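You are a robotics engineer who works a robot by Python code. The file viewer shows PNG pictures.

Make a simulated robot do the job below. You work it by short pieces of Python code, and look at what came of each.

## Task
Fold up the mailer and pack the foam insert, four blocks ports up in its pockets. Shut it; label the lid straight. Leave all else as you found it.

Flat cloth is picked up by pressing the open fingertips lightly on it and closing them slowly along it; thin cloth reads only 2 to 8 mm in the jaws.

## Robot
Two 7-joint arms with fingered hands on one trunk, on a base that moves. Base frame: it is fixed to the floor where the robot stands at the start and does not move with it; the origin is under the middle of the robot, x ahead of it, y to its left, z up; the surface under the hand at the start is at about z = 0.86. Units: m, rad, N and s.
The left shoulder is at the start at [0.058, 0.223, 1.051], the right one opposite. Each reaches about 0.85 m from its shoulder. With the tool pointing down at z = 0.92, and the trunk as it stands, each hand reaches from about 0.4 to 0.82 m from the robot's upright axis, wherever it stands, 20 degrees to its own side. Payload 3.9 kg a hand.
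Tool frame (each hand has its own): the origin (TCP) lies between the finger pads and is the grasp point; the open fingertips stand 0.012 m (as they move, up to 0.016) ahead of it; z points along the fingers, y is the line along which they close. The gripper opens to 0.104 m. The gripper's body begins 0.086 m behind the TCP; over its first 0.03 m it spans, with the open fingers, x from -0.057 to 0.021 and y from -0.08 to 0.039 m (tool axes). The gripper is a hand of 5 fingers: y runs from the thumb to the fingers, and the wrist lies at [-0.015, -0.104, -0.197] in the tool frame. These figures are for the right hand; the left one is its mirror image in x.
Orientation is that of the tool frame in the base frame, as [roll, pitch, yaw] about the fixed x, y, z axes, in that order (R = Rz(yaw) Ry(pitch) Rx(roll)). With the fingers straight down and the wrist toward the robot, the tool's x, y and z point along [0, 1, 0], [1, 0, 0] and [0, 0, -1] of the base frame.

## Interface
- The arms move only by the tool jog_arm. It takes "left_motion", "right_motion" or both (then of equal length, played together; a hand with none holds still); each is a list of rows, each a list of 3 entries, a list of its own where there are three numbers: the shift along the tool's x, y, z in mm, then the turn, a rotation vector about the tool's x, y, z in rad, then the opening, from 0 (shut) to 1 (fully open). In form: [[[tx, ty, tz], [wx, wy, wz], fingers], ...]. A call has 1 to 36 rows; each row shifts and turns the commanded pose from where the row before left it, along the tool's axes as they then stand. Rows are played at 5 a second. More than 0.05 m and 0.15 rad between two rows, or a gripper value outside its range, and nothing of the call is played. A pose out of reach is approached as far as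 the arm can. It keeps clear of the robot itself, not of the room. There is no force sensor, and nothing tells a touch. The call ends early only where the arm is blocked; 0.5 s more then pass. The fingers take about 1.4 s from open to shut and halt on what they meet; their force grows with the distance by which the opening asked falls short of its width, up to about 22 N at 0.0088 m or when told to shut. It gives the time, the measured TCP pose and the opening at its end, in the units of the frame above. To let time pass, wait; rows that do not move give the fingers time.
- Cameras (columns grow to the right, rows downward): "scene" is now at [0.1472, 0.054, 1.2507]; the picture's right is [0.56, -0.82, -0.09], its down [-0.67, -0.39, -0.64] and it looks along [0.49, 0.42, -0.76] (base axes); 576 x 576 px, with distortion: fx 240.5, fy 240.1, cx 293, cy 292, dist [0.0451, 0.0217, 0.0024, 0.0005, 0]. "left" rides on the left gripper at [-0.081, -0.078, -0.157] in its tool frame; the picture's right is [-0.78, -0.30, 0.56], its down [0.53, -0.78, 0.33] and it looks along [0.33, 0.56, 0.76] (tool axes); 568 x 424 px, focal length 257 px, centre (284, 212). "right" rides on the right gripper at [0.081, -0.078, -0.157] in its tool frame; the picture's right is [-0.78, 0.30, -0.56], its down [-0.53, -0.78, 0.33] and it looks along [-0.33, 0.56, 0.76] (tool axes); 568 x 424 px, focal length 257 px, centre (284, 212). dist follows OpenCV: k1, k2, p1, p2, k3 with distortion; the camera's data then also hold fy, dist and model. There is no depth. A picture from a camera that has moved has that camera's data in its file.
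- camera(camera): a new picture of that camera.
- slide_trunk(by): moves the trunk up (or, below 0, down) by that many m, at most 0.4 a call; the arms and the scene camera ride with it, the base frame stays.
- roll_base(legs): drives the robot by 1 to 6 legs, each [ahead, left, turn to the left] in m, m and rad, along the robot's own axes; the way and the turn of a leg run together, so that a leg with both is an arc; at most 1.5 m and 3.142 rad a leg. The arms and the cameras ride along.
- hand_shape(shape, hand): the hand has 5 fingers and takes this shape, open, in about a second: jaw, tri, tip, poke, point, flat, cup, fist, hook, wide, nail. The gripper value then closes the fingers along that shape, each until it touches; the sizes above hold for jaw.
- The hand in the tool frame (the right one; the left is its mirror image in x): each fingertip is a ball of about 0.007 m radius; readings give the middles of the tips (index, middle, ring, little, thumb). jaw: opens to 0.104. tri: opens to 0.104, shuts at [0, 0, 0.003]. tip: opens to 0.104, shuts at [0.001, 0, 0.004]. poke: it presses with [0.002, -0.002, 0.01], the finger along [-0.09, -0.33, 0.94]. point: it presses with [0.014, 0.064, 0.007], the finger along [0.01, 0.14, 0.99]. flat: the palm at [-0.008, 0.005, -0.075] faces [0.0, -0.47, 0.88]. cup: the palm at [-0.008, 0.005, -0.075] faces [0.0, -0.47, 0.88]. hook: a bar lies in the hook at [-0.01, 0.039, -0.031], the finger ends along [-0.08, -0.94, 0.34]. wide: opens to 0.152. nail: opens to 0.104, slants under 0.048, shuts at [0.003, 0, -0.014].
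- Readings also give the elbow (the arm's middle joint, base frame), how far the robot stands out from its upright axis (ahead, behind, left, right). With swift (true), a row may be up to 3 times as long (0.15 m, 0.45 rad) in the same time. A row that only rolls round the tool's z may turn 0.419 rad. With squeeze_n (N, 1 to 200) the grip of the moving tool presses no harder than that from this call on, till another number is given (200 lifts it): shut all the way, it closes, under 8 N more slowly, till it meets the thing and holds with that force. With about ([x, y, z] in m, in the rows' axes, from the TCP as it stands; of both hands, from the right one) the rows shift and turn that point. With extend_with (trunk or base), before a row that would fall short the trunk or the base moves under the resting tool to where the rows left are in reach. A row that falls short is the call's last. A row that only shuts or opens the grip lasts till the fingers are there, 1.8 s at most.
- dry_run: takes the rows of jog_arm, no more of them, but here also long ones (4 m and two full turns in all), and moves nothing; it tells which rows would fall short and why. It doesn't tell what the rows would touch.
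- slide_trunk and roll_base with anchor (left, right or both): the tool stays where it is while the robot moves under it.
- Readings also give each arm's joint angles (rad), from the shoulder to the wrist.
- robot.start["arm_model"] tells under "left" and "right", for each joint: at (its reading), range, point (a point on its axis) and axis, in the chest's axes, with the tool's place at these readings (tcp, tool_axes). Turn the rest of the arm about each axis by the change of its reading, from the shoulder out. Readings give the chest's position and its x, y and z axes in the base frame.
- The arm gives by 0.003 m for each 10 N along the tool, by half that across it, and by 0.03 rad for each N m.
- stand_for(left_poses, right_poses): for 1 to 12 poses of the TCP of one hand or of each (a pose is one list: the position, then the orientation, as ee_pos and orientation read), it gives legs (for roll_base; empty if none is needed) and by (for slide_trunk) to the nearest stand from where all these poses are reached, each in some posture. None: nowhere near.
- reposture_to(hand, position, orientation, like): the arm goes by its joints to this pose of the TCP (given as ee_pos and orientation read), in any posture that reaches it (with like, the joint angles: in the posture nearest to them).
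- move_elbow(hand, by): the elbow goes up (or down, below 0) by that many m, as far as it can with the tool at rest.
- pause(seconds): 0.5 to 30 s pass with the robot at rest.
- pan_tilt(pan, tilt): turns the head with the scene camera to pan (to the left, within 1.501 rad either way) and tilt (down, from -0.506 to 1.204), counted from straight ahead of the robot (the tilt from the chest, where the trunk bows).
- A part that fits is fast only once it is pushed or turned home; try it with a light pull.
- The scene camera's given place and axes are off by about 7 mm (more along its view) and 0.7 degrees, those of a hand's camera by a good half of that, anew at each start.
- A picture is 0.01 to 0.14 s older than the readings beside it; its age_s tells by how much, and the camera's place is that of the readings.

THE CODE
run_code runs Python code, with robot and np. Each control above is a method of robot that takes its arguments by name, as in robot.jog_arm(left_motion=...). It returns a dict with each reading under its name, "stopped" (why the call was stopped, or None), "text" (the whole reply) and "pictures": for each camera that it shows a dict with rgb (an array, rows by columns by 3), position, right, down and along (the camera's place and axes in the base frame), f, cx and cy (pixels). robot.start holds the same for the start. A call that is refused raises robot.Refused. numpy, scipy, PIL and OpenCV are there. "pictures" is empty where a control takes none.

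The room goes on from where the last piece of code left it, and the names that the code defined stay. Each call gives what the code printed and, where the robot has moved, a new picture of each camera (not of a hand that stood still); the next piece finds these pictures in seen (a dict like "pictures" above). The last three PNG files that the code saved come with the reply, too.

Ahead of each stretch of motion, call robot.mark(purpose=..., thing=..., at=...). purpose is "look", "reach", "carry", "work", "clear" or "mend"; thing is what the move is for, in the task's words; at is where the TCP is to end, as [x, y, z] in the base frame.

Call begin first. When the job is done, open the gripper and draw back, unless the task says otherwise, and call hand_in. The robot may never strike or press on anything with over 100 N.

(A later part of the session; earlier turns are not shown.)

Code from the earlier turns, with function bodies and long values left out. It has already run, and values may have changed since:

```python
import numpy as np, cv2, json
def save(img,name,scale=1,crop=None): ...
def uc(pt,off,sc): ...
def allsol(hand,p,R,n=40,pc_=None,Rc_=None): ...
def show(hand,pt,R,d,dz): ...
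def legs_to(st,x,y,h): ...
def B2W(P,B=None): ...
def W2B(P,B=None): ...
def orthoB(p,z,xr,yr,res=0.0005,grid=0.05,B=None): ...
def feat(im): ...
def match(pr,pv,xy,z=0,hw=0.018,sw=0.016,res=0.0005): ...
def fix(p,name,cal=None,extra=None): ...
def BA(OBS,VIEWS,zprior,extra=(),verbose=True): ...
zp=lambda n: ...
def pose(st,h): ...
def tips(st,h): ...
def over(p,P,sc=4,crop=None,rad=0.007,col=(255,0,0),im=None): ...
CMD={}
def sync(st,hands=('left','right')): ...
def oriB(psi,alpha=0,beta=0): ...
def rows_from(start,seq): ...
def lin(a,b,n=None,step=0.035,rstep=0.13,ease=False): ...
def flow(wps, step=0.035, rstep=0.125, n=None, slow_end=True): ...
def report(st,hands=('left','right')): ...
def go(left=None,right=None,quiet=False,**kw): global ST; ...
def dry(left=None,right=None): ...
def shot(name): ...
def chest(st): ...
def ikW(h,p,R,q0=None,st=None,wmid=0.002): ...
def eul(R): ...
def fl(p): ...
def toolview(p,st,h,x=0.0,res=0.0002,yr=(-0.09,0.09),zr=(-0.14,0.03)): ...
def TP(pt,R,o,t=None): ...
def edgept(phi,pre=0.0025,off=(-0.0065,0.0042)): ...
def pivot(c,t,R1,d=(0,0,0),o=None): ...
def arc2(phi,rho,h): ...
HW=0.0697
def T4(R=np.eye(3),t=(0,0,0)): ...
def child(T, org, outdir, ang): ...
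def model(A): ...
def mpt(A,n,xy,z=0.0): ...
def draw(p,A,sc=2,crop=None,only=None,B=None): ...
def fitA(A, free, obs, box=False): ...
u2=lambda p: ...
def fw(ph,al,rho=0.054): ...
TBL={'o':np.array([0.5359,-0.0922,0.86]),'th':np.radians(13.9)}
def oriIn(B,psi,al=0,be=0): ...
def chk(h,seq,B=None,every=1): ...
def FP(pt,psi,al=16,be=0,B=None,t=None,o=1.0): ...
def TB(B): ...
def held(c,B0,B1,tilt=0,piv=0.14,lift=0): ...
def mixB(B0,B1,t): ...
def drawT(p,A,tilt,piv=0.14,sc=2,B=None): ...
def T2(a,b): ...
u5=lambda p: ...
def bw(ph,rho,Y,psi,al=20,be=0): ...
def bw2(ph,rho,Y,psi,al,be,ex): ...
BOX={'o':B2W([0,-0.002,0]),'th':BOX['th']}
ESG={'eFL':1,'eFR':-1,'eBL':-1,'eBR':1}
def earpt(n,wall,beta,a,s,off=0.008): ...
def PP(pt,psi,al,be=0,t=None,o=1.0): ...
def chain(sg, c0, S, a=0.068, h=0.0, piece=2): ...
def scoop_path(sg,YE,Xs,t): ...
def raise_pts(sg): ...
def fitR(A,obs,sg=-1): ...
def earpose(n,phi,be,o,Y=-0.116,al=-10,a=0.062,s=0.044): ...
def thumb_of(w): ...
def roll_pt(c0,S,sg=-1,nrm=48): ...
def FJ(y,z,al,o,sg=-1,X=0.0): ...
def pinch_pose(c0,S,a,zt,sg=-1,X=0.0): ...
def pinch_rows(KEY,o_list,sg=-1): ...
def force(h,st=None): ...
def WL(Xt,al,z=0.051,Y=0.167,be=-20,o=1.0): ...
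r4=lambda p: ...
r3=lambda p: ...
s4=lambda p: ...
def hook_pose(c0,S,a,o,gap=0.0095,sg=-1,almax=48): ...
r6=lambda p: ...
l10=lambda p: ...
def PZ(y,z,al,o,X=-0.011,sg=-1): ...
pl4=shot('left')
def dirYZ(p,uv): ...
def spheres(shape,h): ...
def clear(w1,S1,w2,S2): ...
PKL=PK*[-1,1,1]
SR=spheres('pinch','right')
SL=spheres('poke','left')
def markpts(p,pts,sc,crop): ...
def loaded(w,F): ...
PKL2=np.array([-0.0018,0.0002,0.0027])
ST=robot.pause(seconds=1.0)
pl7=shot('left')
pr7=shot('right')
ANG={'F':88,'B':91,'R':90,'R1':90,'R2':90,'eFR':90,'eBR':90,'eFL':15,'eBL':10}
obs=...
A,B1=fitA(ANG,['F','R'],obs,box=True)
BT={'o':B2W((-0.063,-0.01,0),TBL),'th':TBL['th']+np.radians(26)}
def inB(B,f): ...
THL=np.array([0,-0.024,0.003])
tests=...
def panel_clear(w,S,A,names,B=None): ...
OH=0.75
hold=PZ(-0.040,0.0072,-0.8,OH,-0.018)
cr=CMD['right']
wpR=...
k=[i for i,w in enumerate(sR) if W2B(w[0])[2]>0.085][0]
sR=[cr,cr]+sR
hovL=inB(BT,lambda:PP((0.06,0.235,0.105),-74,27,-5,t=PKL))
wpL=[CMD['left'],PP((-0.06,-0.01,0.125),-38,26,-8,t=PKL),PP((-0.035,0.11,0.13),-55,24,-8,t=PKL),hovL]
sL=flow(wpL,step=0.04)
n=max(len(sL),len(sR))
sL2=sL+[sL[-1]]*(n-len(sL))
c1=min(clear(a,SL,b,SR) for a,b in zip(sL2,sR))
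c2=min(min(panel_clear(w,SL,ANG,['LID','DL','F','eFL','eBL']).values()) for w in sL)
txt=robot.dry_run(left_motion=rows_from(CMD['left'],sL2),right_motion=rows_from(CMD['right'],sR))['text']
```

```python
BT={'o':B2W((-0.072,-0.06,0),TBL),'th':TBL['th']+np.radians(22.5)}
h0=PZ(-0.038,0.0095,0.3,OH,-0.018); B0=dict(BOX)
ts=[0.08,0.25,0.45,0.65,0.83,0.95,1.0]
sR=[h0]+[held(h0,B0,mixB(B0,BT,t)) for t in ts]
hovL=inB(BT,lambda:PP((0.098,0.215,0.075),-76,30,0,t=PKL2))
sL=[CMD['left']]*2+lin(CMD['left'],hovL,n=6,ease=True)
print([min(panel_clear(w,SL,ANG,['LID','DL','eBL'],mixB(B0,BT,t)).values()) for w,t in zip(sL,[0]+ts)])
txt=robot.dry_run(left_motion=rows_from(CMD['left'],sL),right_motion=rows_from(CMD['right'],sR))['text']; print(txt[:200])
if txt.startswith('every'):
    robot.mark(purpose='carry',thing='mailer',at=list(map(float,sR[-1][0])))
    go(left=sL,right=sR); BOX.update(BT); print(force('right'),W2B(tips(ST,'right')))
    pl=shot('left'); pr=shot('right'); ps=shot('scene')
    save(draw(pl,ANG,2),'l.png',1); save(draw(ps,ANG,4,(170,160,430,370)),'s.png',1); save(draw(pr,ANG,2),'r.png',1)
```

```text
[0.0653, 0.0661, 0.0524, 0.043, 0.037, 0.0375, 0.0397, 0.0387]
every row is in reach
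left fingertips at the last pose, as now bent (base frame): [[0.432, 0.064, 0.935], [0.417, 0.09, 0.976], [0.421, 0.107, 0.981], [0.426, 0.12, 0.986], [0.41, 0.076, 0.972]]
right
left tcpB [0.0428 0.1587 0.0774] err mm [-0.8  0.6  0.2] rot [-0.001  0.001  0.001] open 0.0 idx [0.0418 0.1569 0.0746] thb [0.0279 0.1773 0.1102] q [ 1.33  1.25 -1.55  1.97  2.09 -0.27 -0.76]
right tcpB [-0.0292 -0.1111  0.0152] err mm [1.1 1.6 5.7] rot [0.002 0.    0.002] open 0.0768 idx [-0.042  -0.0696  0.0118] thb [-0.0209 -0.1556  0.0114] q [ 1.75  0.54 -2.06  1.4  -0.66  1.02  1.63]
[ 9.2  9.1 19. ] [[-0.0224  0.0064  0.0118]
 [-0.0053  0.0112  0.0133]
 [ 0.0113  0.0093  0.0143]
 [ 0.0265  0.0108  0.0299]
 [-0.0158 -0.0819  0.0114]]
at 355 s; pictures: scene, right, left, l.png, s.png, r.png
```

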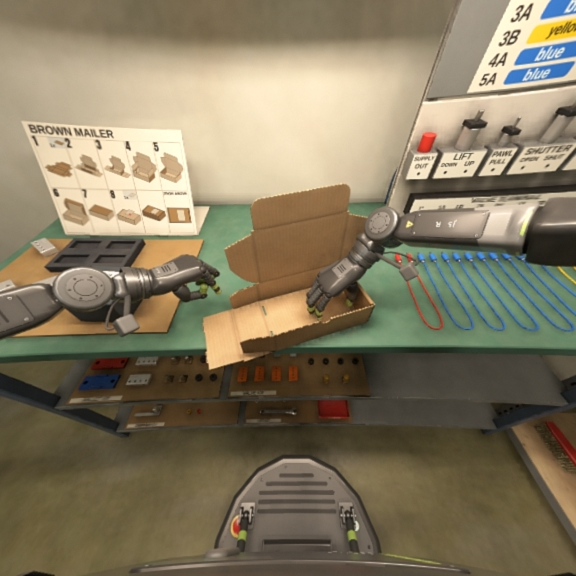

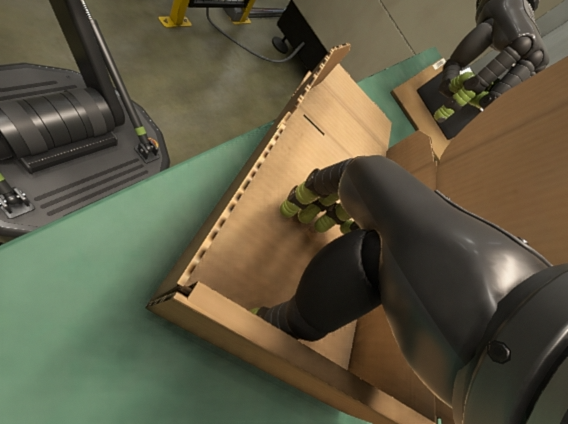

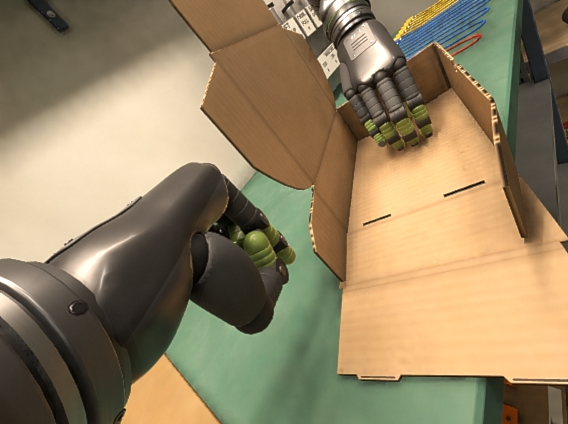

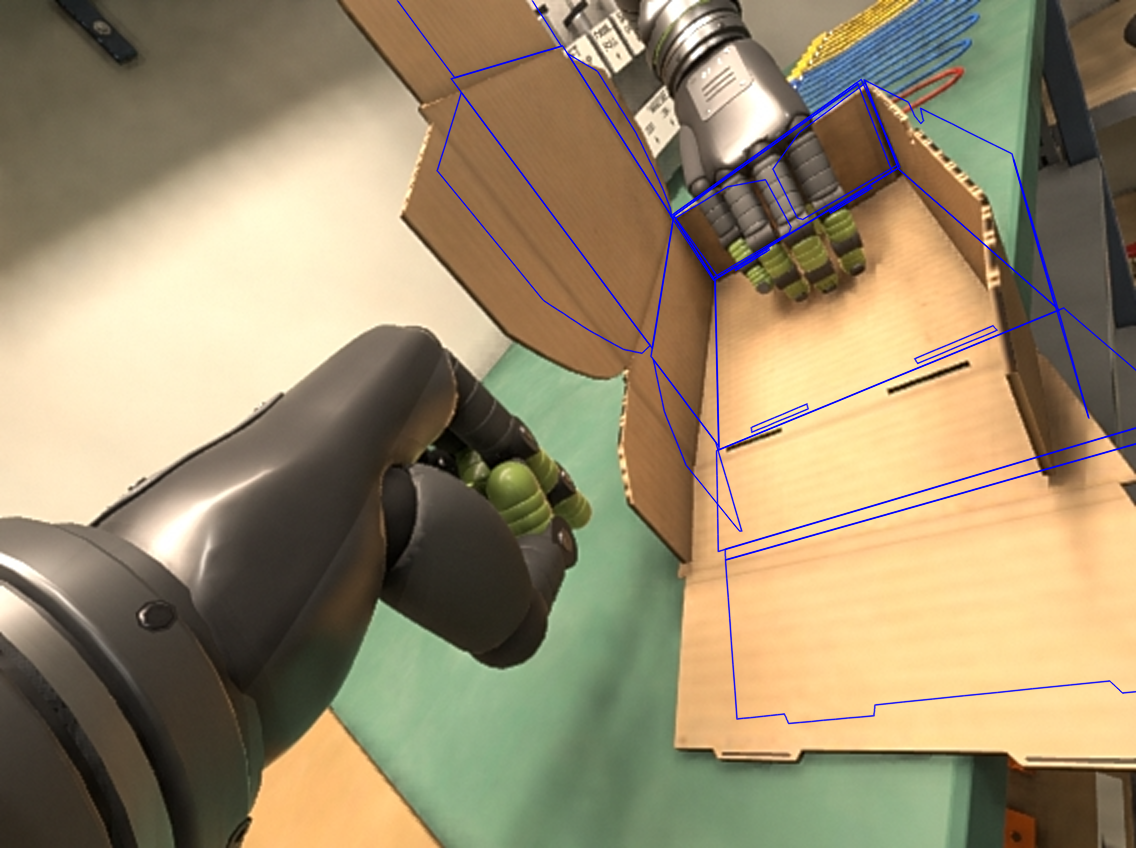

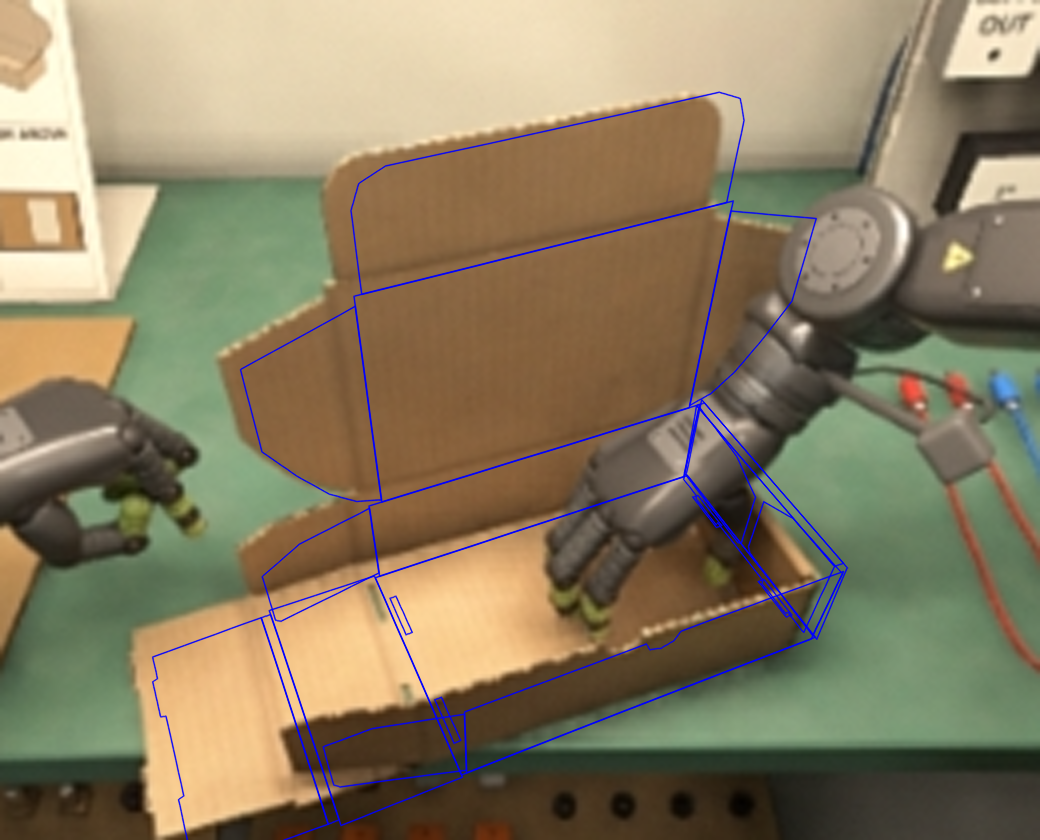

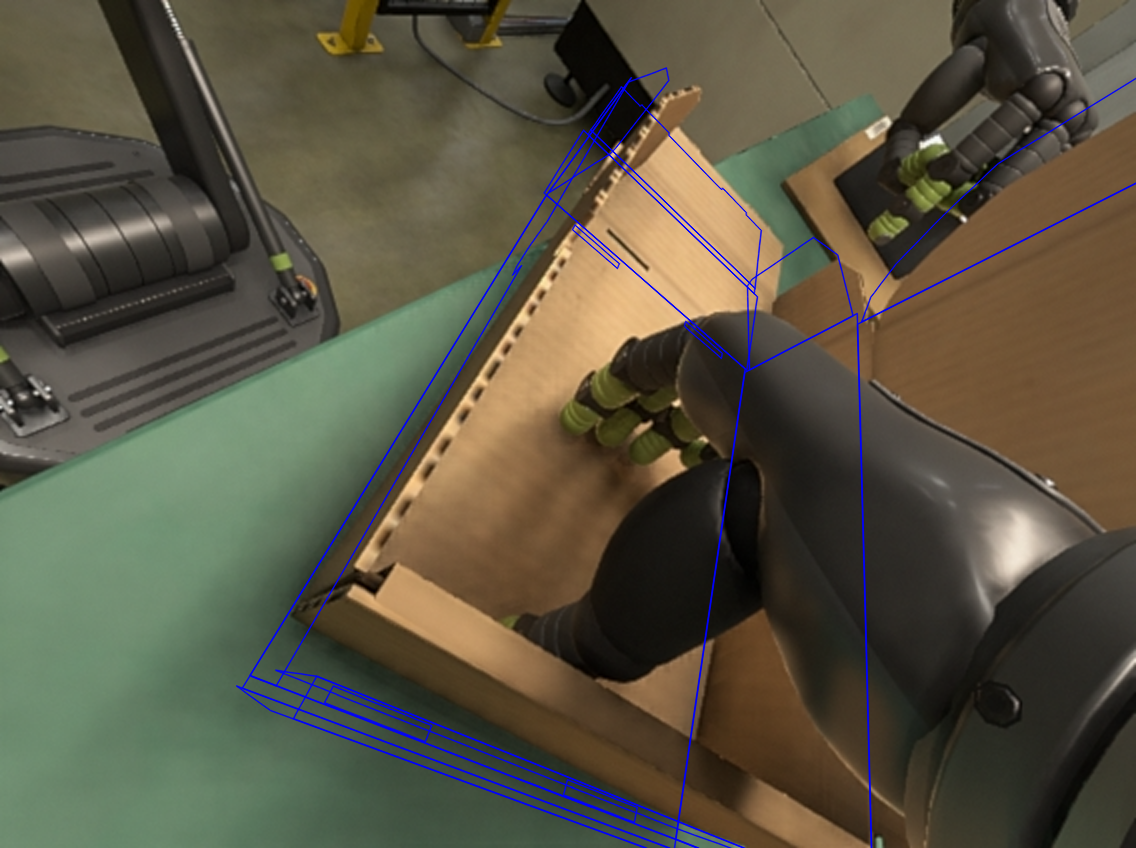

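```python
obs=[(pl,'base',(0.0565,0.1126),u2((727,448))),(pl,'base',(0.0255,0.1126),u2((781,431))),(pl,'base',(-0.0255,0.1126),u2((889,391))),(pl,'base',(-0.0565,0.1126),u2((969,364))),
(pl,'L2',(0.068,-0.072),u2((675,747))),(pl,'L2',(0.068,-0.027),u2((803,752))),(pl,'L2',(0.068,0.027),u2((1005,756))),(pl,'DL',(0.061,-0.124),u2((403,215))),(pl,'LID',(0.15,0.107),u2((420,105))),(pl,'B',(HW,0.115),u2((626,373))),
(pl,'eBL',(0.073,ESG['eBL']*0.052),u2((630,502))),(pl,'eBL',(0.0715,ESG['eBL']*0.005),u2((690,563))),(pl,'eFL',(0.073,ESG['eFL']*0.052),u2((1009,375))),(pl,'eFL',(0.0715,ESG['eFL']*0.005),u2((1047,474))),(pl,'F',(HW,-0.115),u2((985,200))),
(pr,'R',(0,-0.078),u2((295,616))),(pr,'R',(0.0705,-0.078),u2((348,594))),(pr,'base',(-0.0565,0.1126),u2((609,231))),(pr,'base',(-0.0255,0.1126),u2((648,268)))]
A,B1=fitA(ANG,['F','B','eFL','eBL'],obs,box=True); BOX.update(B1); ANG=A
print(W2B(BOX['o'],TBL),np.degrees(BOX['th']-TBL['th']),W2B(tips(ST,'right')))
print('bench edge in box frame', W2B(B2W((-0.171,0.15,0),TBL)),W2B(B2W((-0.171,0.25,0),TBL)))
print([W2B(B2W((x,0.2628,0)),TBL) for x in(-0.063,-0.04,-0.018)],W2B(B2W((-0.06,0.112,0)),TBL))
save(draw(pl,ANG,2),'l.png',1)
```

```text
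fit {'F': np.float64(87.6), 'B': np.float64(91.6), 'eFL': np.float64(13.0), 'eBL': np.float64(5.3), 'dx': np.float64(9.0), 'dy': np.float64(13.6), 'dth': np.float64(-3.6)} res [-0.9  1.9 -0.7  0.6 -1.   1.3 -1.3  0.6 -1.   1.6 -3.1 -0.4  3.2 -1.5 -3.4 -2.7  1.2  0.1 -0.8  2.7  0.7  0.1 -0.6  0.2  0.1 -3.2 -0.7  0.3 -2.5 -2.  -3.5
 -0.5  1.2 -0.8 -1.9 -0.8 -1.2  0. ]
[-0.0689 -0.044   0.    ] 18.941747368920602 [[-0.0309 -0.0091  0.0118]
 [-0.0141 -0.0033  0.0133]
 [ 0.0025 -0.0041  0.0143]
 [ 0.0176 -0.0016  0.0299]
 [-0.0188 -0.0968  0.0114]]
bench edge in box frame [-0.0336  0.2167  0.    ] [-0.0011  0.3112  0.    ]
[array([-0.2138,  0.1841,  0.    ]), array([-0.192 ,  0.1916,  0.    ]), array([-0.1712,  0.1987,  0.    ])] [-0.162   0.0424  0.    ]
at 355 s; pictures: l.png
```

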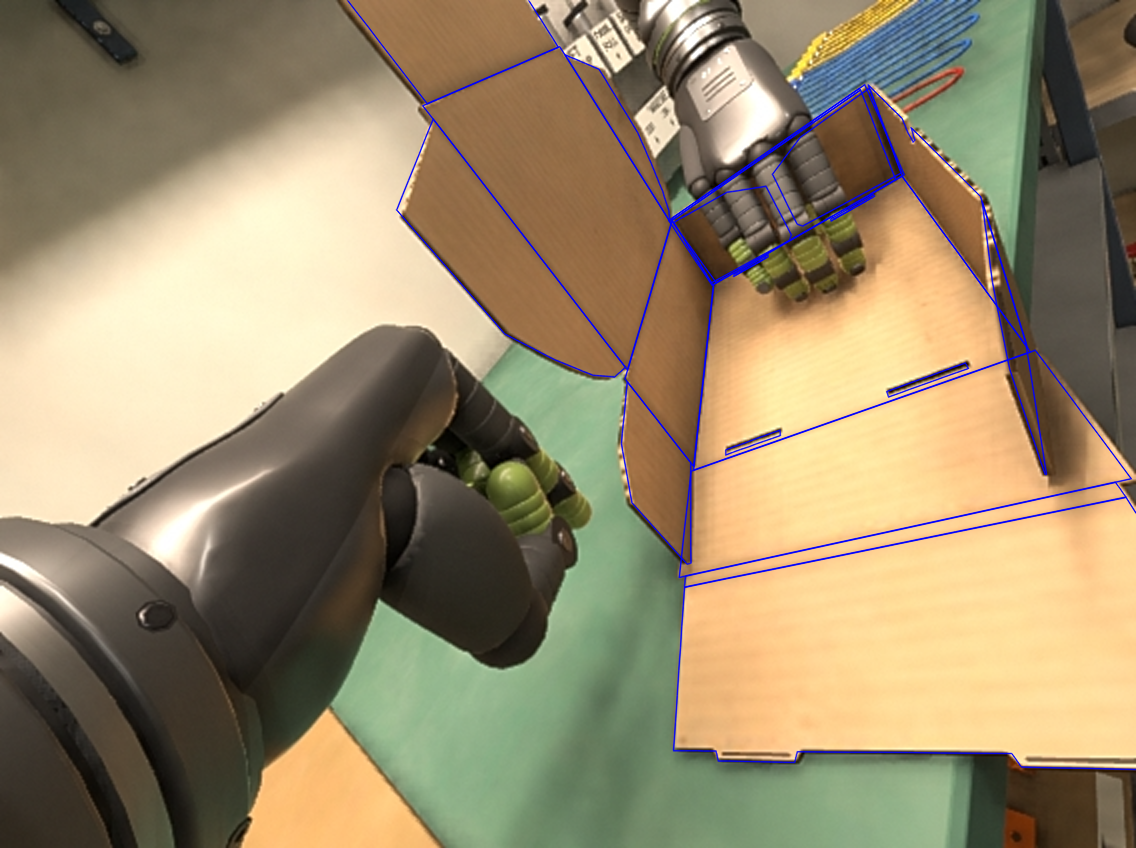

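```python
def jaw_spheres(o,h):
    S=spheres('pinch','right').copy(); d=0.052*o
    # shift the finger and thumb links outward with the opening
    for i in range(4):
        b=8*i; S[b:b+4,1]+=np.linspace(0,0.55,4)*d; S[b+4:b+8,1]+=np.linspace(0.55,1,4)*d-0.004*np.linspace(0,1,4)
    S[32:36,1]-=np.linspace(1,0.45,4)*d; S[36:38,1]-=np.array([0.2,0.05])*d
    if h=='left': S[:,0]*=-1
    return S
SRh=jaw_spheres(OH,'right')
def sweep(n,betas,psis,als,bes,wall):
    out=[]
    for b,ps_,al_,be_,a in zip(betas,psis,als,bes,np.interp(betas,[0,146],[0.063,0.052])):
        out.append(PP(earpt(n,np.interp(b,[0,60,146],wall),b,a,0.046,0.008),ps_,al_,be_,t=PKL2))
    return out
bt=[-2,20,45,70,95,120,135,147]
WB=sweep('eBL',bt,[-76,-72,-64,-56,-50,-46,-45,-45],[30,30,29,28,27,26,25,25],[0]*8,[91.6,92,88])
WF=sweep('eFL',[6]+bt[1:],[-84,-84,-86,-88,-90,-92,-92,-92],[24,24,23,22,21,20,20,20],[0]*8,[87.6,90,86])
for n,WW in(('eBL',WB),('eFL',WF)):
    for b,w in zip(bt,WW):
        A_={**ANG,n:b,'eBL':b if n=='eBL' else 87}
        S2=SL[np.r_[0:6,8:len(SL)]]
        print(n,b,W2B(w[0]+w[1]@PKL2),panel_clear(w,S2,A_,['LID','DL','B','F','eBL','eFL']),round(clear(w,SL,CMD['right'],SRh),3))
chk('left',WB+WF,every=3)
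```

```text
eBL -2 [0.0854 0.1777 0.0485] {'LID': 0.0537, 'DL': 0.009, 'B': 0.0477, 'F': 0.1596, 'eBL': 0.0027, 'eFL': 0.1282} 0.167
eBL 20 [0.0616 0.1755 0.0478] {'LID': 0.0532, 'DL': 0.0107, 'B': 0.0471, 'F': 0.1369, 'eBL': 0.0018, 'eFL': 0.1018} 0.158
eBL 45 [0.0385 0.1628 0.047 ] {'LID': 0.0497, 'DL': 0.015, 'B': 0.0454, 'F': 0.1111, 'eBL': 0.0007, 'eFL': 0.0695} 0.141
eBL 70 [0.0238 0.1423 0.0468] {'LID': 0.0425, 'DL': 0.0174, 'B': 0.0408, 'F': 0.0868, 'eBL': 0.0002, 'eFL': 0.0461} 0.119
eBL 95 [0.0199 0.1181 0.0478] {'LID': 0.0317, 'DL': 0.0157, 'B': 0.0309, 'F': 0.063, 'eBL': 0.0006, 'eFL': 0.0397} 0.095
eBL 120 [0.0264 0.0949 0.0489] {'LID': 0.0161, 'DL': 0.0074, 'B': 0.0203, 'F': 0.0558, 'eBL': 0.0012, 'eFL': 0.048} 0.073
eBL 135 [0.0347 0.0833 0.0493] {'LID': 0.0057, 'DL': -0.0008, 'B': 0.0114, 'F': 0.0615, 'eBL': 0.0015, 'eFL': 0.0584} 0.063
eBL 147 [0.0431 0.0757 0.0494] {'LID': -0.005, 'DL': -0.0092, 'B': 0.0083, 'F': 0.0692, 'eBL': 0.0017, 'eFL': 0.0673} 0.059
eFL -2 [-0.0797  0.178   0.0481] {'LID': 0.1236, 'DL': 0.0981, 'B': 0.1206, 'F': 0.0446, 'eBL': 0.0752, 'eFL': 0.0001} 0.162
eFL 20 [-0.0643  0.1755  0.0486] {'LID': 0.11, 'DL': 0.0827, 'B': 0.1068, 'F': 0.0429, 'eBL': 0.0667, 'eFL': 0.0014} 0.157
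eFL 45 [-0.0405  0.1628  0.0486] {'LID': 0.0819, 'DL': 0.0553, 'B': 0.079, 'F': 0.0416, 'eBL': 0.0469, 'eFL': -0.0016} 0.14
eFL 70 [-0.0254  0.1423  0.0486] {'LID': 0.0554, 'DL': 0.0378, 'B': 0.054, 'F': 0.0422, 'eBL': 0.0277, 'eFL': -0.0027} 0.118
eFL 95 [-0.0215  0.1181  0.0498] {'LID': 0.0384, 'DL': 0.0335, 'B': 0.0426, 'F': 0.0432, 'eBL': 0.0156, 'eFL': -0.0018} 0.095
eFL 120 [-0.0281  0.0949  0.0506] {'LID': 0.0397, 'DL': 0.0398, 'B': 0.0487, 'F': 0.0368, 'eBL': 0.0256, 'eFL': -0.0004} 0.073
eFL 135 [-0.0364  0.0833  0.0507] {'LID': 0.048, 'DL': 0.0487, 'B': 0.0566, 'F': 0.0286, 'eBL': 0.0348, 'eFL': 0.0003} 0.063
eFL 147 [-0.0448  0.0757  0.0505] {'LID': 0.0564, 'DL': 0.0571, 'B': 0.0646, 'F': 0.0202, 'eBL': 0.0424, 'eFL': 0.0008} 0.057
0 [ 0.64  0.95 -0.68  1.84  1.68 -0.65 -0.65] e0.0001 el [-0.39  0.48  0.14] wr [-0.14  0.32  0.17]
3 [ 0.57  0.92 -0.81  2.24  0.5  -0.75  0.58] e0.0000 el [-0.4   0.47  0.12] wr [-0.23  0.22  0.17]
6 [ 0.81  0.68 -1.04  2.17  0.24 -1.09  0.89] e0.0000 el [-0.32  0.41  0.11] wr [-0.22  0.14  0.19]
9 [ 0.51  1.1  -0.72  2.3   1.36 -0.65 -0.27] e0.0000 el [-0.43  0.51  0.16] wr [-0.25  0.27  0.19]
12 [ 0.77  0.85 -0.84  2.05  1.44 -0.85 -0.38] e0.0000 el [-0.35  0.46  0.13] wr [-0.17  0.23  0.2 ]
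15 [ 0.88  0.75 -0.98  2.05  1.32 -0.85 -0.24] e0.0000 el [-0.32  0.43  0.13] wr [-0.17  0.18  0.2 ]
at 355 s; pictures: none, as the robot has not moved
```

```python
WB=sweep('eBL',bt,[-76,-72,-66,-60,-55,-52,-50,-50],[30,30,29,28,27,26,25,25],[0,0,0,2,6,12,17,21],[91.6,92,88])
WF=sweep('eFL',[6]+bt[1:],[-84,-84,-86,-88,-90,-92,-92,-92],[26,27,29,29,27,24,22,21],[8,8,8,6,3,0,-2,-3],[87.6,90,86])
for n,WW in(('eBL',WB),('eFL',WF)):
    for b,w in zip(bt,WW):
        A_={**ANG,n:b,'eBL':b if n=='eBL' else 87}
        print(n,b,panel_clear(w,S2,A_,['LID','DL','B','F','eBL','eFL']),round(clear(w,SL,CMD['right'],SRh),3))
st=PP((0.093,0.183,0.051),-76,30,0,t=PKL2)
seq=flow([CMD['left'],st]+WB,step=0.02)
txt=robot.dry_run(left_motion=rows_from(CMD['left'],seq))['text']; print(len(seq),txt[:200])
if txt.startswith('every'):
    robot.mark(purpose='work',thing='back left ear of the mailer',at=list(map(float,seq[-1][0])))
    go(left=seq); ST=robot.pause(seconds=18); report(ST)
    pl=shot('left'); pr=shot('right'); ps=shot('scene')
    A={**ANG,'eBL':146,'B':88}
    save(draw(ps,A,4,(170,160,430,370)),'s.png',1); save(draw(pr,A,2,only=['e','F','base','L']),'r.png',1)
```

```text
eBL -2 {'LID': 0.0537, 'DL': 0.009, 'B': 0.0477, 'F': 0.1596, 'eBL': 0.0027, 'eFL': 0.1282} 0.167
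eBL 20 {'LID': 0.0532, 'DL': 0.0107, 'B': 0.0471, 'F': 0.1369, 'eBL': 0.0018, 'eFL': 0.1018} 0.158
eBL 45 {'LID': 0.0494, 'DL': 0.014, 'B': 0.0451, 'F': 0.111, 'eBL': 0.0007, 'eFL': 0.0713} 0.141
eBL 70 {'LID': 0.0426, 'DL': 0.0144, 'B': 0.0405, 'F': 0.0892, 'eBL': 0.0004, 'eFL': 0.048} 0.118
eBL 95 {'LID': 0.0307, 'DL': 0.0137, 'B': 0.0319, 'F': 0.0634, 'eBL': 0.0014, 'eFL': 0.0399} 0.093
eBL 120 {'LID': 0.016, 'DL': 0.011, 'B': 0.0253, 'F': 0.0526, 'eBL': 0.0026, 'eFL': 0.0457} 0.068
eBL 135 {'LID': 0.0067, 'DL': 0.0066, 'B': 0.025, 'F': 0.0546, 'eBL': 0.0029, 'eFL': 0.0531} 0.055
eBL 147 {'LID': 0.0011, 'DL': 0.004, 'B': 0.0223, 'F': 0.0601, 'eBL': 0.0031, 'eFL': 0.0589} 0.048
eFL -2 {'LID': 0.129, 'DL': 0.1091, 'B': 0.1272, 'F': 0.0458, 'eBL': 0.0813, 'eFL': 0.0011} 0.164
eFL 20 {'LID': 0.1157, 'DL': 0.0941, 'B': 0.1138, 'F': 0.0433, 'eBL': 0.0727, 'eFL': 0.0037} 0.158
eFL 45 {'LID': 0.0892, 'DL': 0.0677, 'B': 0.0875, 'F': 0.0409, 'eBL': 0.0538, 'eFL': 0.0005} 0.142
eFL 70 {'LID': 0.0621, 'DL': 0.0464, 'B': 0.0615, 'F': 0.0402, 'eBL': 0.0343, 'eFL': -0.0018} 0.12
eFL 95 {'LID': 0.0432, 'DL': 0.0376, 'B': 0.0459, 'F': 0.0415, 'eBL': 0.0186, 'eFL': -0.0018} 0.096
eFL 120 {'LID': 0.0396, 'DL': 0.0395, 'B': 0.0486, 'F': 0.0369, 'eBL': 0.0237, 'eFL': -0.0004} 0.074
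eFL 135 {'LID': 0.0452, 'DL': 0.0456, 'B': 0.0547, 'F': 0.0295, 'eBL': 0.0318, 'eFL': 0.0006} 0.064
eFL 147 {'LID': 0.0524, 'DL': 0.0526, 'B': 0.0619, 'F': 0.0216, 'eBL': 0.0391, 'eFL': 0.0012} 0.058
12 every row is in reach
left fingertips at the last pose, as now bent (base frame): [[0.475, -0.064, 0.909], [0.45, -0.062, 0.954], [0.447, -0.048, 0.965], [0.446, -0.037, 0.974], [0.449, -0.075, 0.944]
left tcpB [0.0435 0.0774 0.0511] err mm [ 0.6  0.1 -1.1] rot [0.001 0.001 0.001] open 0.0 idx [0.0427 0.0771 0.0472] thb [0.0167 0.0809 0.0813] q [ 0.69  0.5  -0.93  2.16  0.07 -1.24  0.42]
left tcpB [0.0435 0.0774 0.0513] err mm [ 0.7  0.1 -0.9] rot [0.001 0.001 0.001] open 0.0 idx [0.043  0.0764 0.0483] thb [0.0168 0.081  0.0815] q [ 0.69  0.5  -0.93  2.16  0.07 -1.24  0.42]
right tcpB [-0.0223 -0.0519  0.0153] err mm [1.4 1.2 5.8] rot [ 0.002 -0.002  0.006] open 0.0777 idx [-0.0309 -0.0098  0.0102] thb [-0.0184 -0.0982  0.0116] q [ 1.76  0.54 -2.06  1.41 -0.66  1.02  1.63]
at 378 s; pictures: scene, left, s.png, r.png
```

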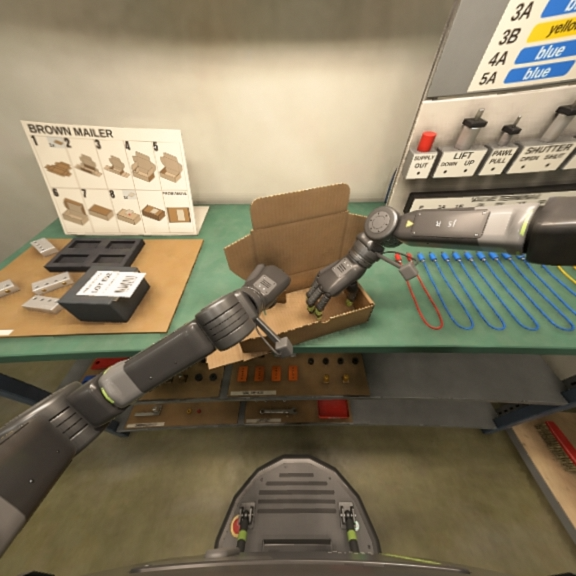

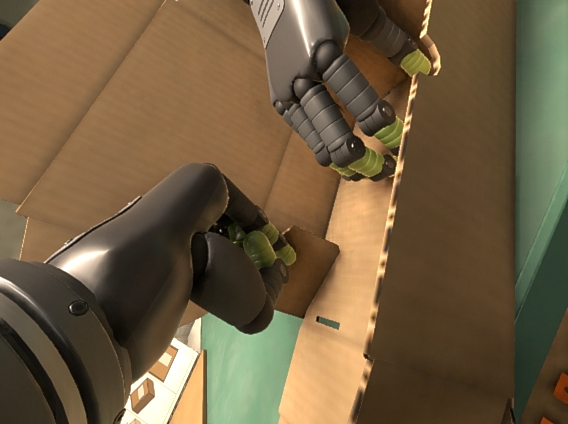

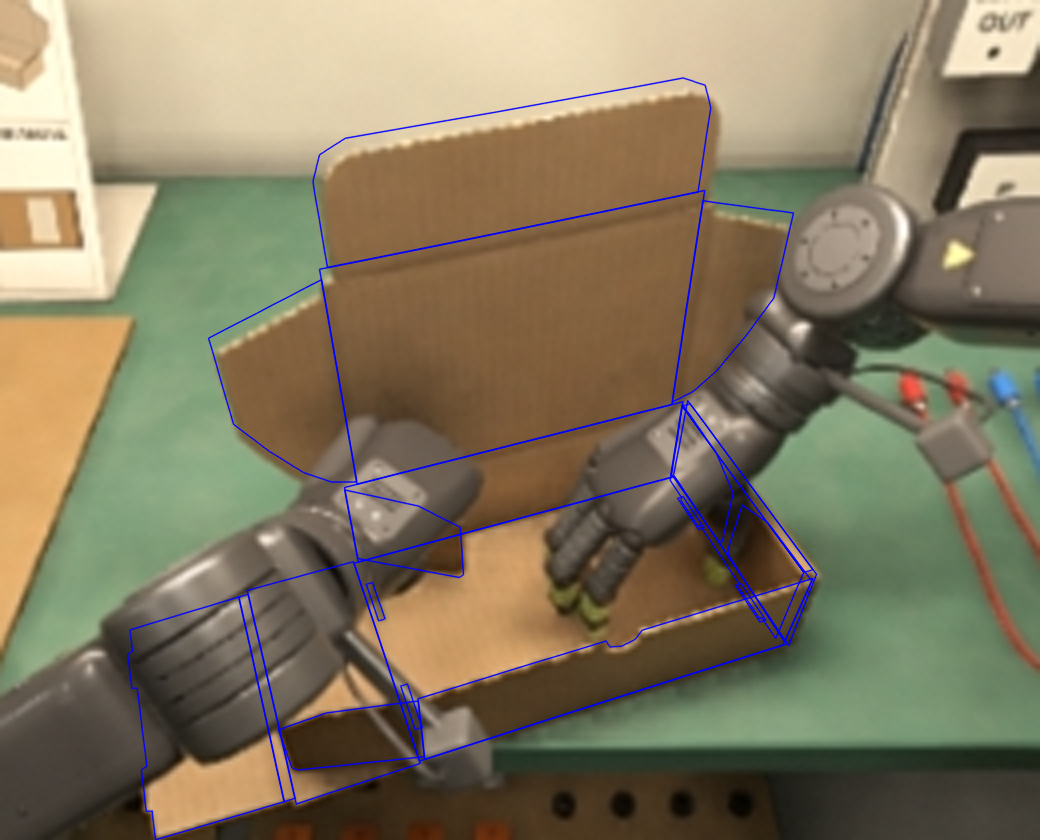

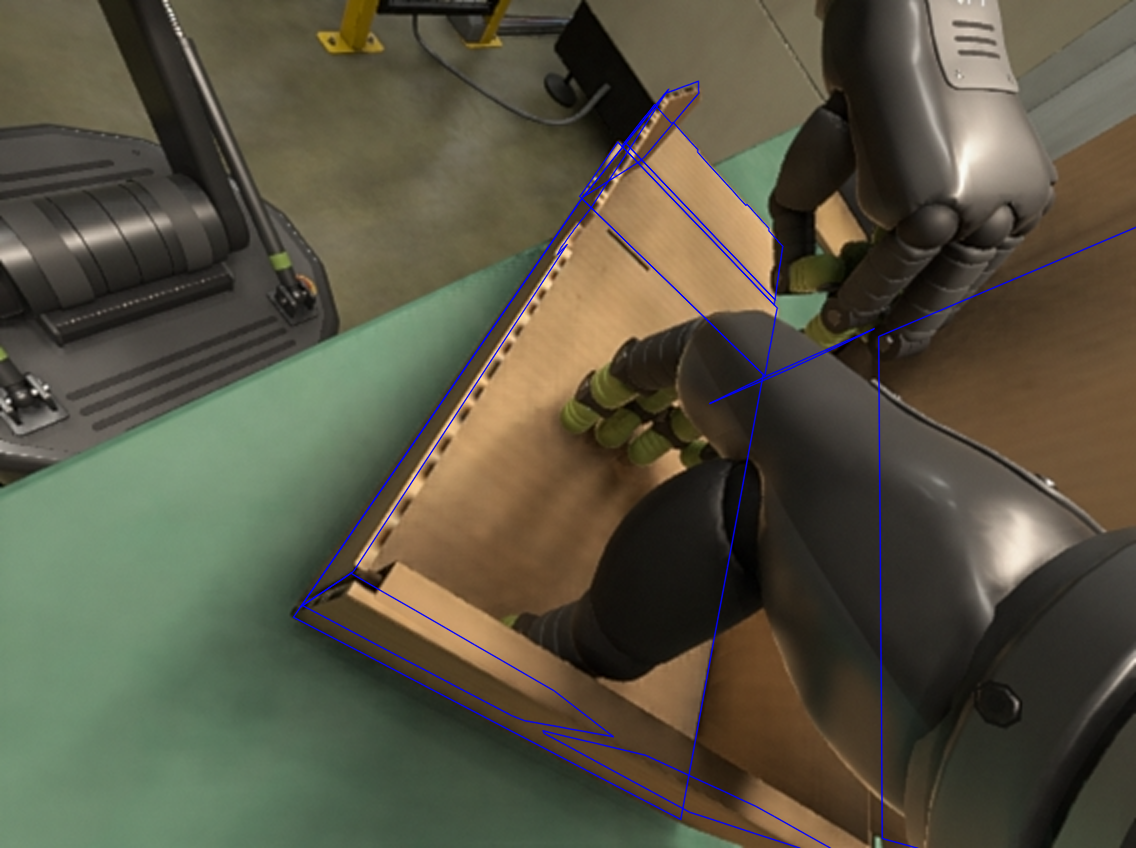

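```python
wp=[CMD['left'],PP((0.026,0.098,0.05),-56,26,14,t=PKL2),PP((0.012,0.13,0.06),-66,26,10,t=PKL2),PP((-0.025,0.175,0.078),-76,26,8,t=PKL2),PP((-0.072,0.198,0.072),-83,26,8,t=PKL2),PP((-0.089,0.184,0.051),-84,26,8,t=PKL2)]
s1=flow(wp,step=0.03,slow_end=False); s2=flow([s1[-1]]+WF,step=0.02)
print([panel_clear(w,SL,{**ANG,'eBL':87},['eFL'])['eFL'] for w in s1])
txt=robot.dry_run(left_motion=rows_from(CMD['left'],s1+s2))['text']; print(len(s1+s2),txt[:200])
if txt.startswith('every'):
    robot.mark(purpose='work',thing='front left ear of the mailer',at=list(map(float,s2[-1][0])))
    go(left=s1+s2); ST=robot.pause(seconds=18); report(ST)
    pl=shot('left'); pr=shot('right'); ps=shot('scene')
    A={**ANG,'eBL':87,'eFL':146}
    save(draw(ps,A,4,(170,160,430,370)),'s.png',1); save(draw(pr,A,2,only=['eFL','eBL','F','base','L']),'r.png',1); save(draw(pl,A,2,only=['eFL','eBL','F','base']),'l.png',1)
```

```text
[0.0496, 0.0433, 0.0461, 0.0501, 0.0372, 0.0167, 0.0134, 0.0159]
17 every row is in reach
left fingertips at the last pose, as now bent (base frame): [[0.401, -0.112, 0.91], [0.401, -0.086, 0.955], [0.412, -0.072, 0.96], [0.421, -0.063, 0.965], [0.39, -0.097, 0.95]]
left tcpB [-0.0422  0.0784  0.0522] err mm [ 0.6  1.6 -0.7] rot [-0.004 -0.003  0.004] open 0.0 idx [-0.045   0.0761  0.0497] thb [-0.0461  0.0963  0.0884] q [ 0.97  0.79 -1.09  2.03  1.41 -0.75 -0.23]
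left tcpB [-0.0423  0.0786  0.0522] err mm [ 0.5  1.7 -0.7] rot [-0.004 -0.003  0.004] open 0.0 idx [-0.0466  0.0871  0.0502] thb [-0.0461  0.0964  0.0884] q [ 0.97  0.79 -1.09  2.03  1.41 -0.75 -0.23]
right tcpB [-0.0223 -0.0516  0.0152] err mm [1.5 1.5 5.7] rot [ 0.002 -0.002  0.006] open 0.0778 idx [-0.0307 -0.0077  0.0116] thb [-0.0184 -0.0979  0.0115] q [ 1.76  0.54 -2.06  1.41 -0.66  1.02  1.63]
at 400 s; pictures: scene, left, s.png, r.png, l.png
```

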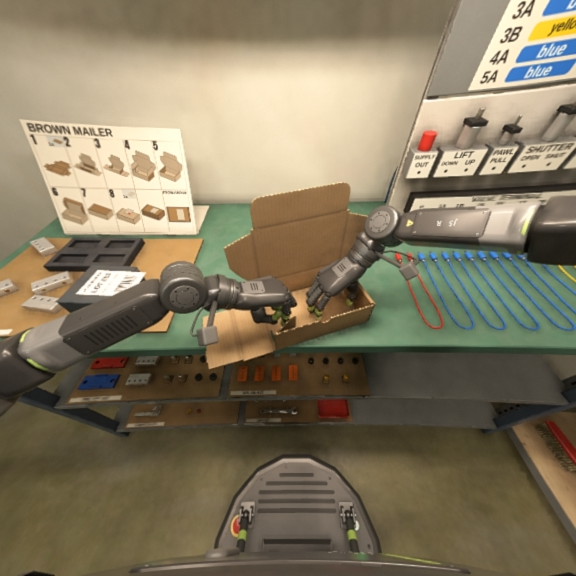

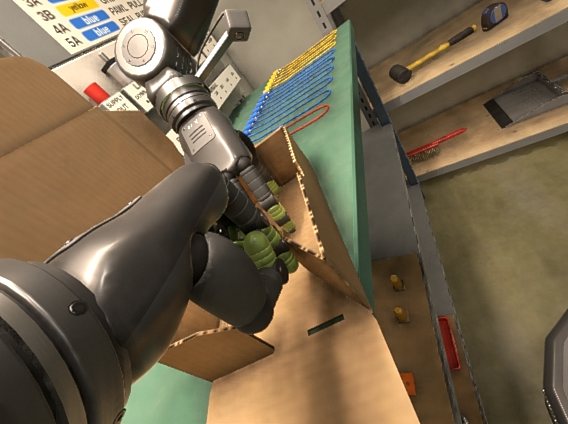

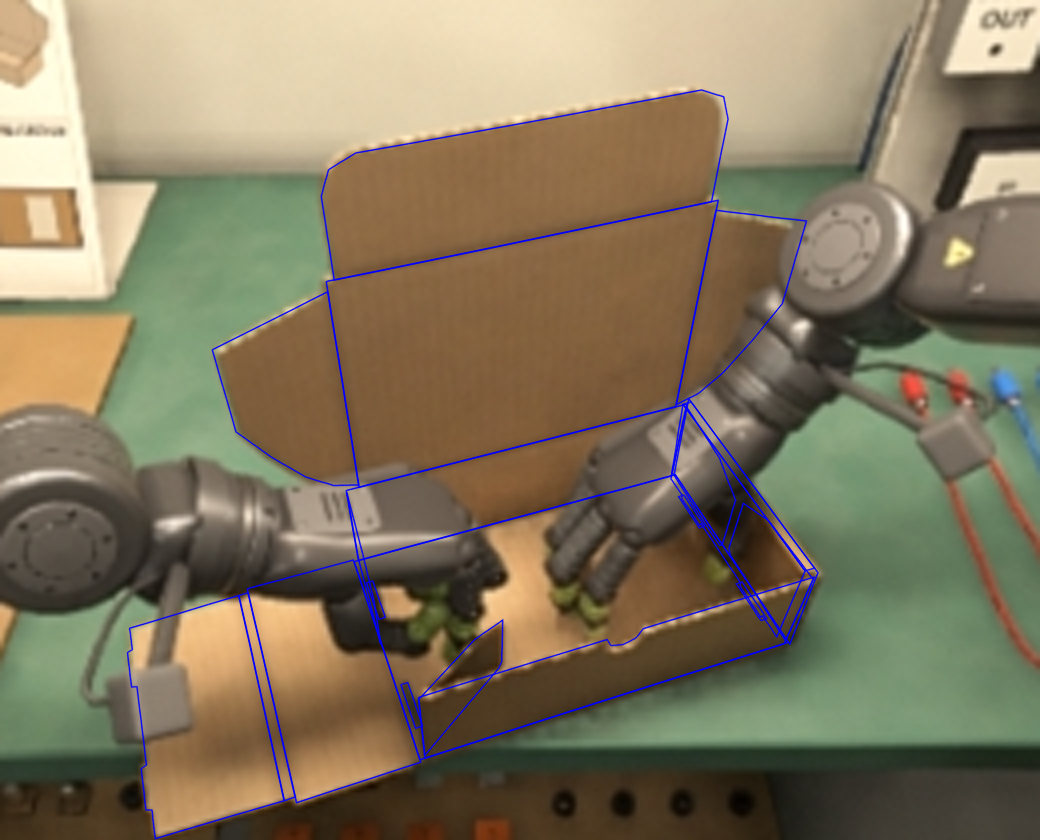

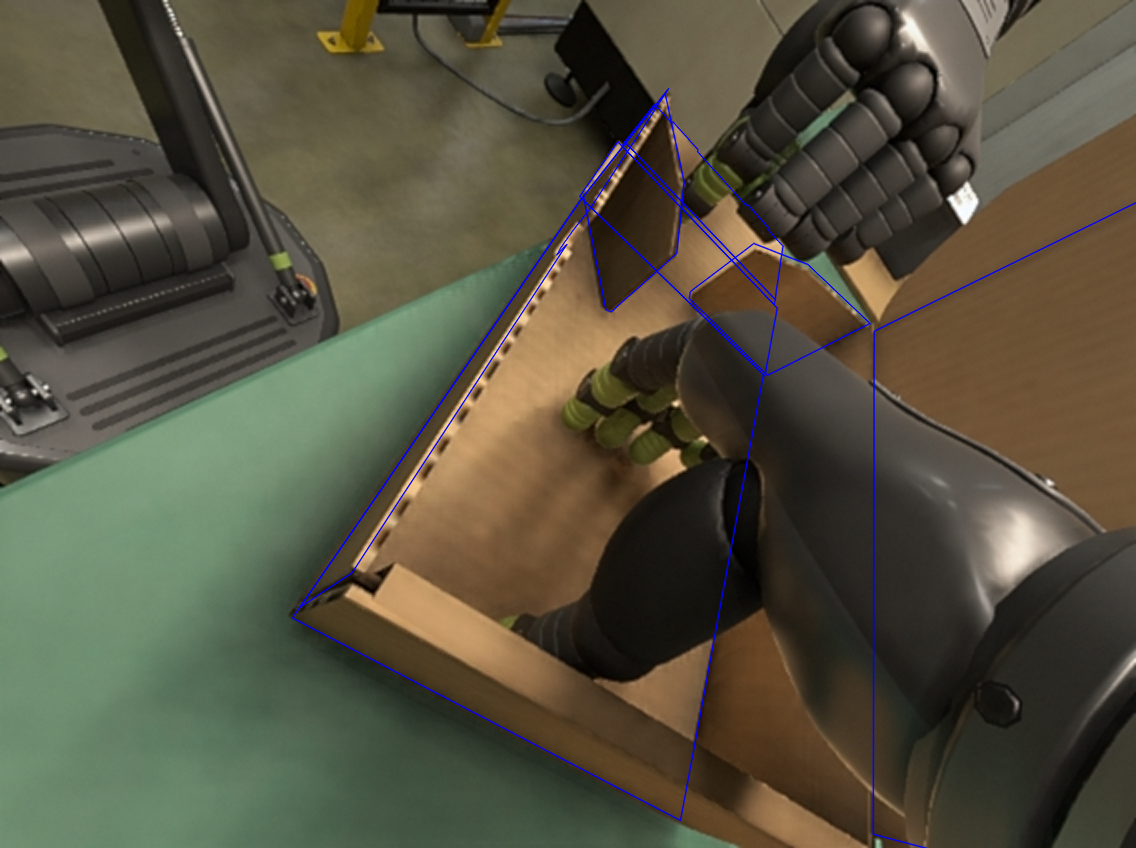

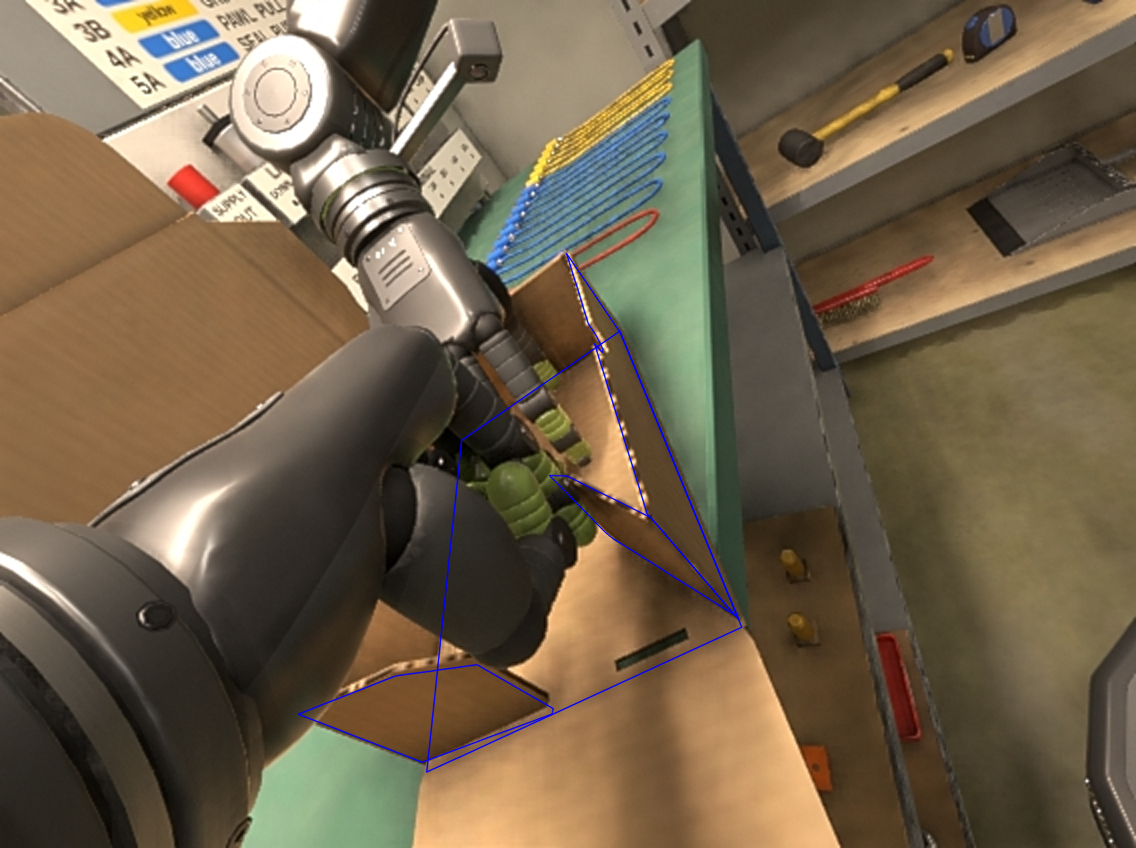

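```python
O1=0.3; THL=np.array([0,-0.008-0.052*O1,0.003]); X1=-0.041
def TL(y,z,al,X=X1): return TP((X,y,z),oriB(-90,al),O1,THL)
def lift_pt(c0,S,al):
    Th=c0+S; ax=np.radians(90-al-12)   # the thumb's slope below level
    if Th<np.degrees(ax):
        e=chain(1,c0,S,0.071,0.0012); return e+0.007*np.array([np.sin(ax),-np.cos(ax)])+0.005*np.array([-np.cos(ax),-np.sin(ax)])
    return chain(1,c0,S,0.066-0.007*np.radians(Th-28-(50-al)),0.0080)
P1=[(0,0,50),(9,6,50),(21,13,50),(35,22,48),(47,33,45),(55,45,41),(59,60,35),(62,75,26),(66,90,16),(72,100,10),(80,105,6)]
W1=[TL(*lift_pt(c0,S,al),al) for c0,S,al in P1]
SLj=jaw_spheres(O1,'left')
for (c0,S,al),w in zip(P1,W1):
    A_={**ANG,'eFL':89,'eBL':90,'L':c0,'L1':S/2,'L2':S/2}
    print((c0,S,al),lift_pt(c0,S,al),panel_clear(w,SLj,A_,['L2','L','DL','F','eFL']),round(clear(w,SLj,CMD['right'],SRh),3))
p0=lift_pt(0,0,50)
wp=[CMD['left'],PP((-0.027,0.099,0.051),-91,22,0,t=PKL2),PP((-0.018,0.13,0.055),-90,26,0,t=PKL2),PP((-0.028,0.19,0.066),-90,35,0,t=PKL2),PP((-0.04,0.25,0.066),-90,44,0,t=PKL2)]
s1=flow(wp,step=0.03)
s2=flow([s1[-1][:2]+[O1],TL(p0[0]+0.022,0.018,48),TL(p0[0]+0.018,-0.008,50),TL(p0[0]+0.003,-0.013,50)],n=7)
s3=flow([s2[-1]]+W1,step=0.016)
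print(len(s1),len(s2),len(s3)); dry(left=s1+s2+s3[::2]); chk('left',s1+s2+s3,every=6)
print([W2B(w[0]+w[1]@THL,TBL).round(3) for w in s2])
```

```text
(0, 0, 50) [ 0.2644 -0.0075] {'L2': -0.0001, 'L': 0.0433, 'DL': 0.1238, 'F': 0.1143, 'eFL': 0.1083} 0.214
(9, 6, 50) [0.2613 0.0232] {'L2': -0.0005, 'L': 0.0539, 'DL': 0.1087, 'F': 0.1116, 'eFL': 0.1052} 0.212
(21, 13, 50) [0.2477 0.0601] {'L2': -0.0013, 'L': 0.0635, 'DL': 0.0875, 'F': 0.1014, 'eFL': 0.0957} 0.205
(35, 22, 48) [0.2208 0.0952] {'L2': -0.0009, 'L': 0.061, 'DL': 0.0676, 'F': 0.0907, 'eFL': 0.0866} 0.19
(47, 33, 45) [0.1871 0.1171] {'L2': -0.0006, 'L': 0.0584, 'DL': 0.0579, 'F': 0.084, 'eFL': 0.078} 0.169
(55, 45, 41) [0.1575 0.1246] {'L2': -0.0004, 'L': 0.0562, 'DL': 0.0552, 'F': 0.0696, 'eFL': 0.0615} 0.143
(59, 60, 35) [0.1339 0.1221] {'L2': -0.0003, 'L': 0.0543, 'DL': 0.053, 'F': 0.0577, 'eFL': 0.0481} 0.117
(62, 75, 26) [0.1149 0.1141] {'L2': -0.0002, 'L': 0.0528, 'DL': 0.0527, 'F': 0.0487, 'eFL': 0.037} 0.09
(66, 90, 16) [0.098  0.1017] {'L2': -0.0002, 'L': 0.0512, 'DL': 0.0548, 'F': 0.0401, 'eFL': 0.0288} 0.063
(72, 100, 10) [0.0849 0.0897] {'L2': -0.0002, 'L': 0.0483, 'DL': 0.0568, 'F': 0.0323, 'eFL': 0.0283} 0.044
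(80, 105, 6) [0.0735 0.0795] {'L2': -0.0002, 'L': 0.0449, 'DL': 0.0584, 'F': 0.0256, 'eFL': 0.0333} 0.027
8 7 21
every row is in reach
left fingertips at the last pose, as now bent (base frame): [[0.41, -0.127, 0.945], [0.421, -0.119, 0.991], [0.432, -0.106, 0.999], [0.442, -0.098, 1.004], [0.409, -0.128, 0.985]]
0 [ 0.82  0.78 -0.9   2.03  1.41 -0.85 -0.33] e0.0000 el [-0.33  0.44  0.13] wr [-0.16  0.2   0.2 ]
6 [-0.03  0.67  0.15  2.08  1.89 -1.15 -1.02] e0.0000 el [-0.51  0.43  0.04] wr [-0.23  0.38  0.14]
12 [-0.15  0.52  0.24  1.9   2.02 -1.29 -1.34] e0.0000 el [-0.55  0.39  0.01] wr [-0.25  0.41  0.06]
18 [-0.08  0.54  0.22  2.03  1.97 -1.21 -1.16] e0.0000 el [-0.53  0.39  0.02] wr [-0.24  0.38  0.11]
24 [ 0.16  0.66  0.01  2.19  1.8  -1.04 -0.78] e0.0000 el [-0.47  0.42  0.04] wr [-0.22  0.33  0.19]
30 [ 0.9   0.85 -0.83  2.16  1.45 -0.83 -0.19] e0.0000 el [-0.33  0.46  0.15] wr [-0.18  0.21  0.26]
35 [ 1.3   0.62 -1.26  1.97  1.32 -1.03  0.07] e0.0000 el [-0.25  0.39  0.21] wr [-0.15  0.11  0.27]
[array([-0.195,  0.203,  0.042]), array([-0.199,  0.211,  0.031]), array([-0.201,  0.214,  0.019]), array([-0.2  ,  0.213,  0.005]), array([-0.199,  0.21 , -0.008]), array([-0.197,  0.202, -0.012]), array([-0.194,  0.196, -0.013])]
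at 400 s; pictures: scene
```

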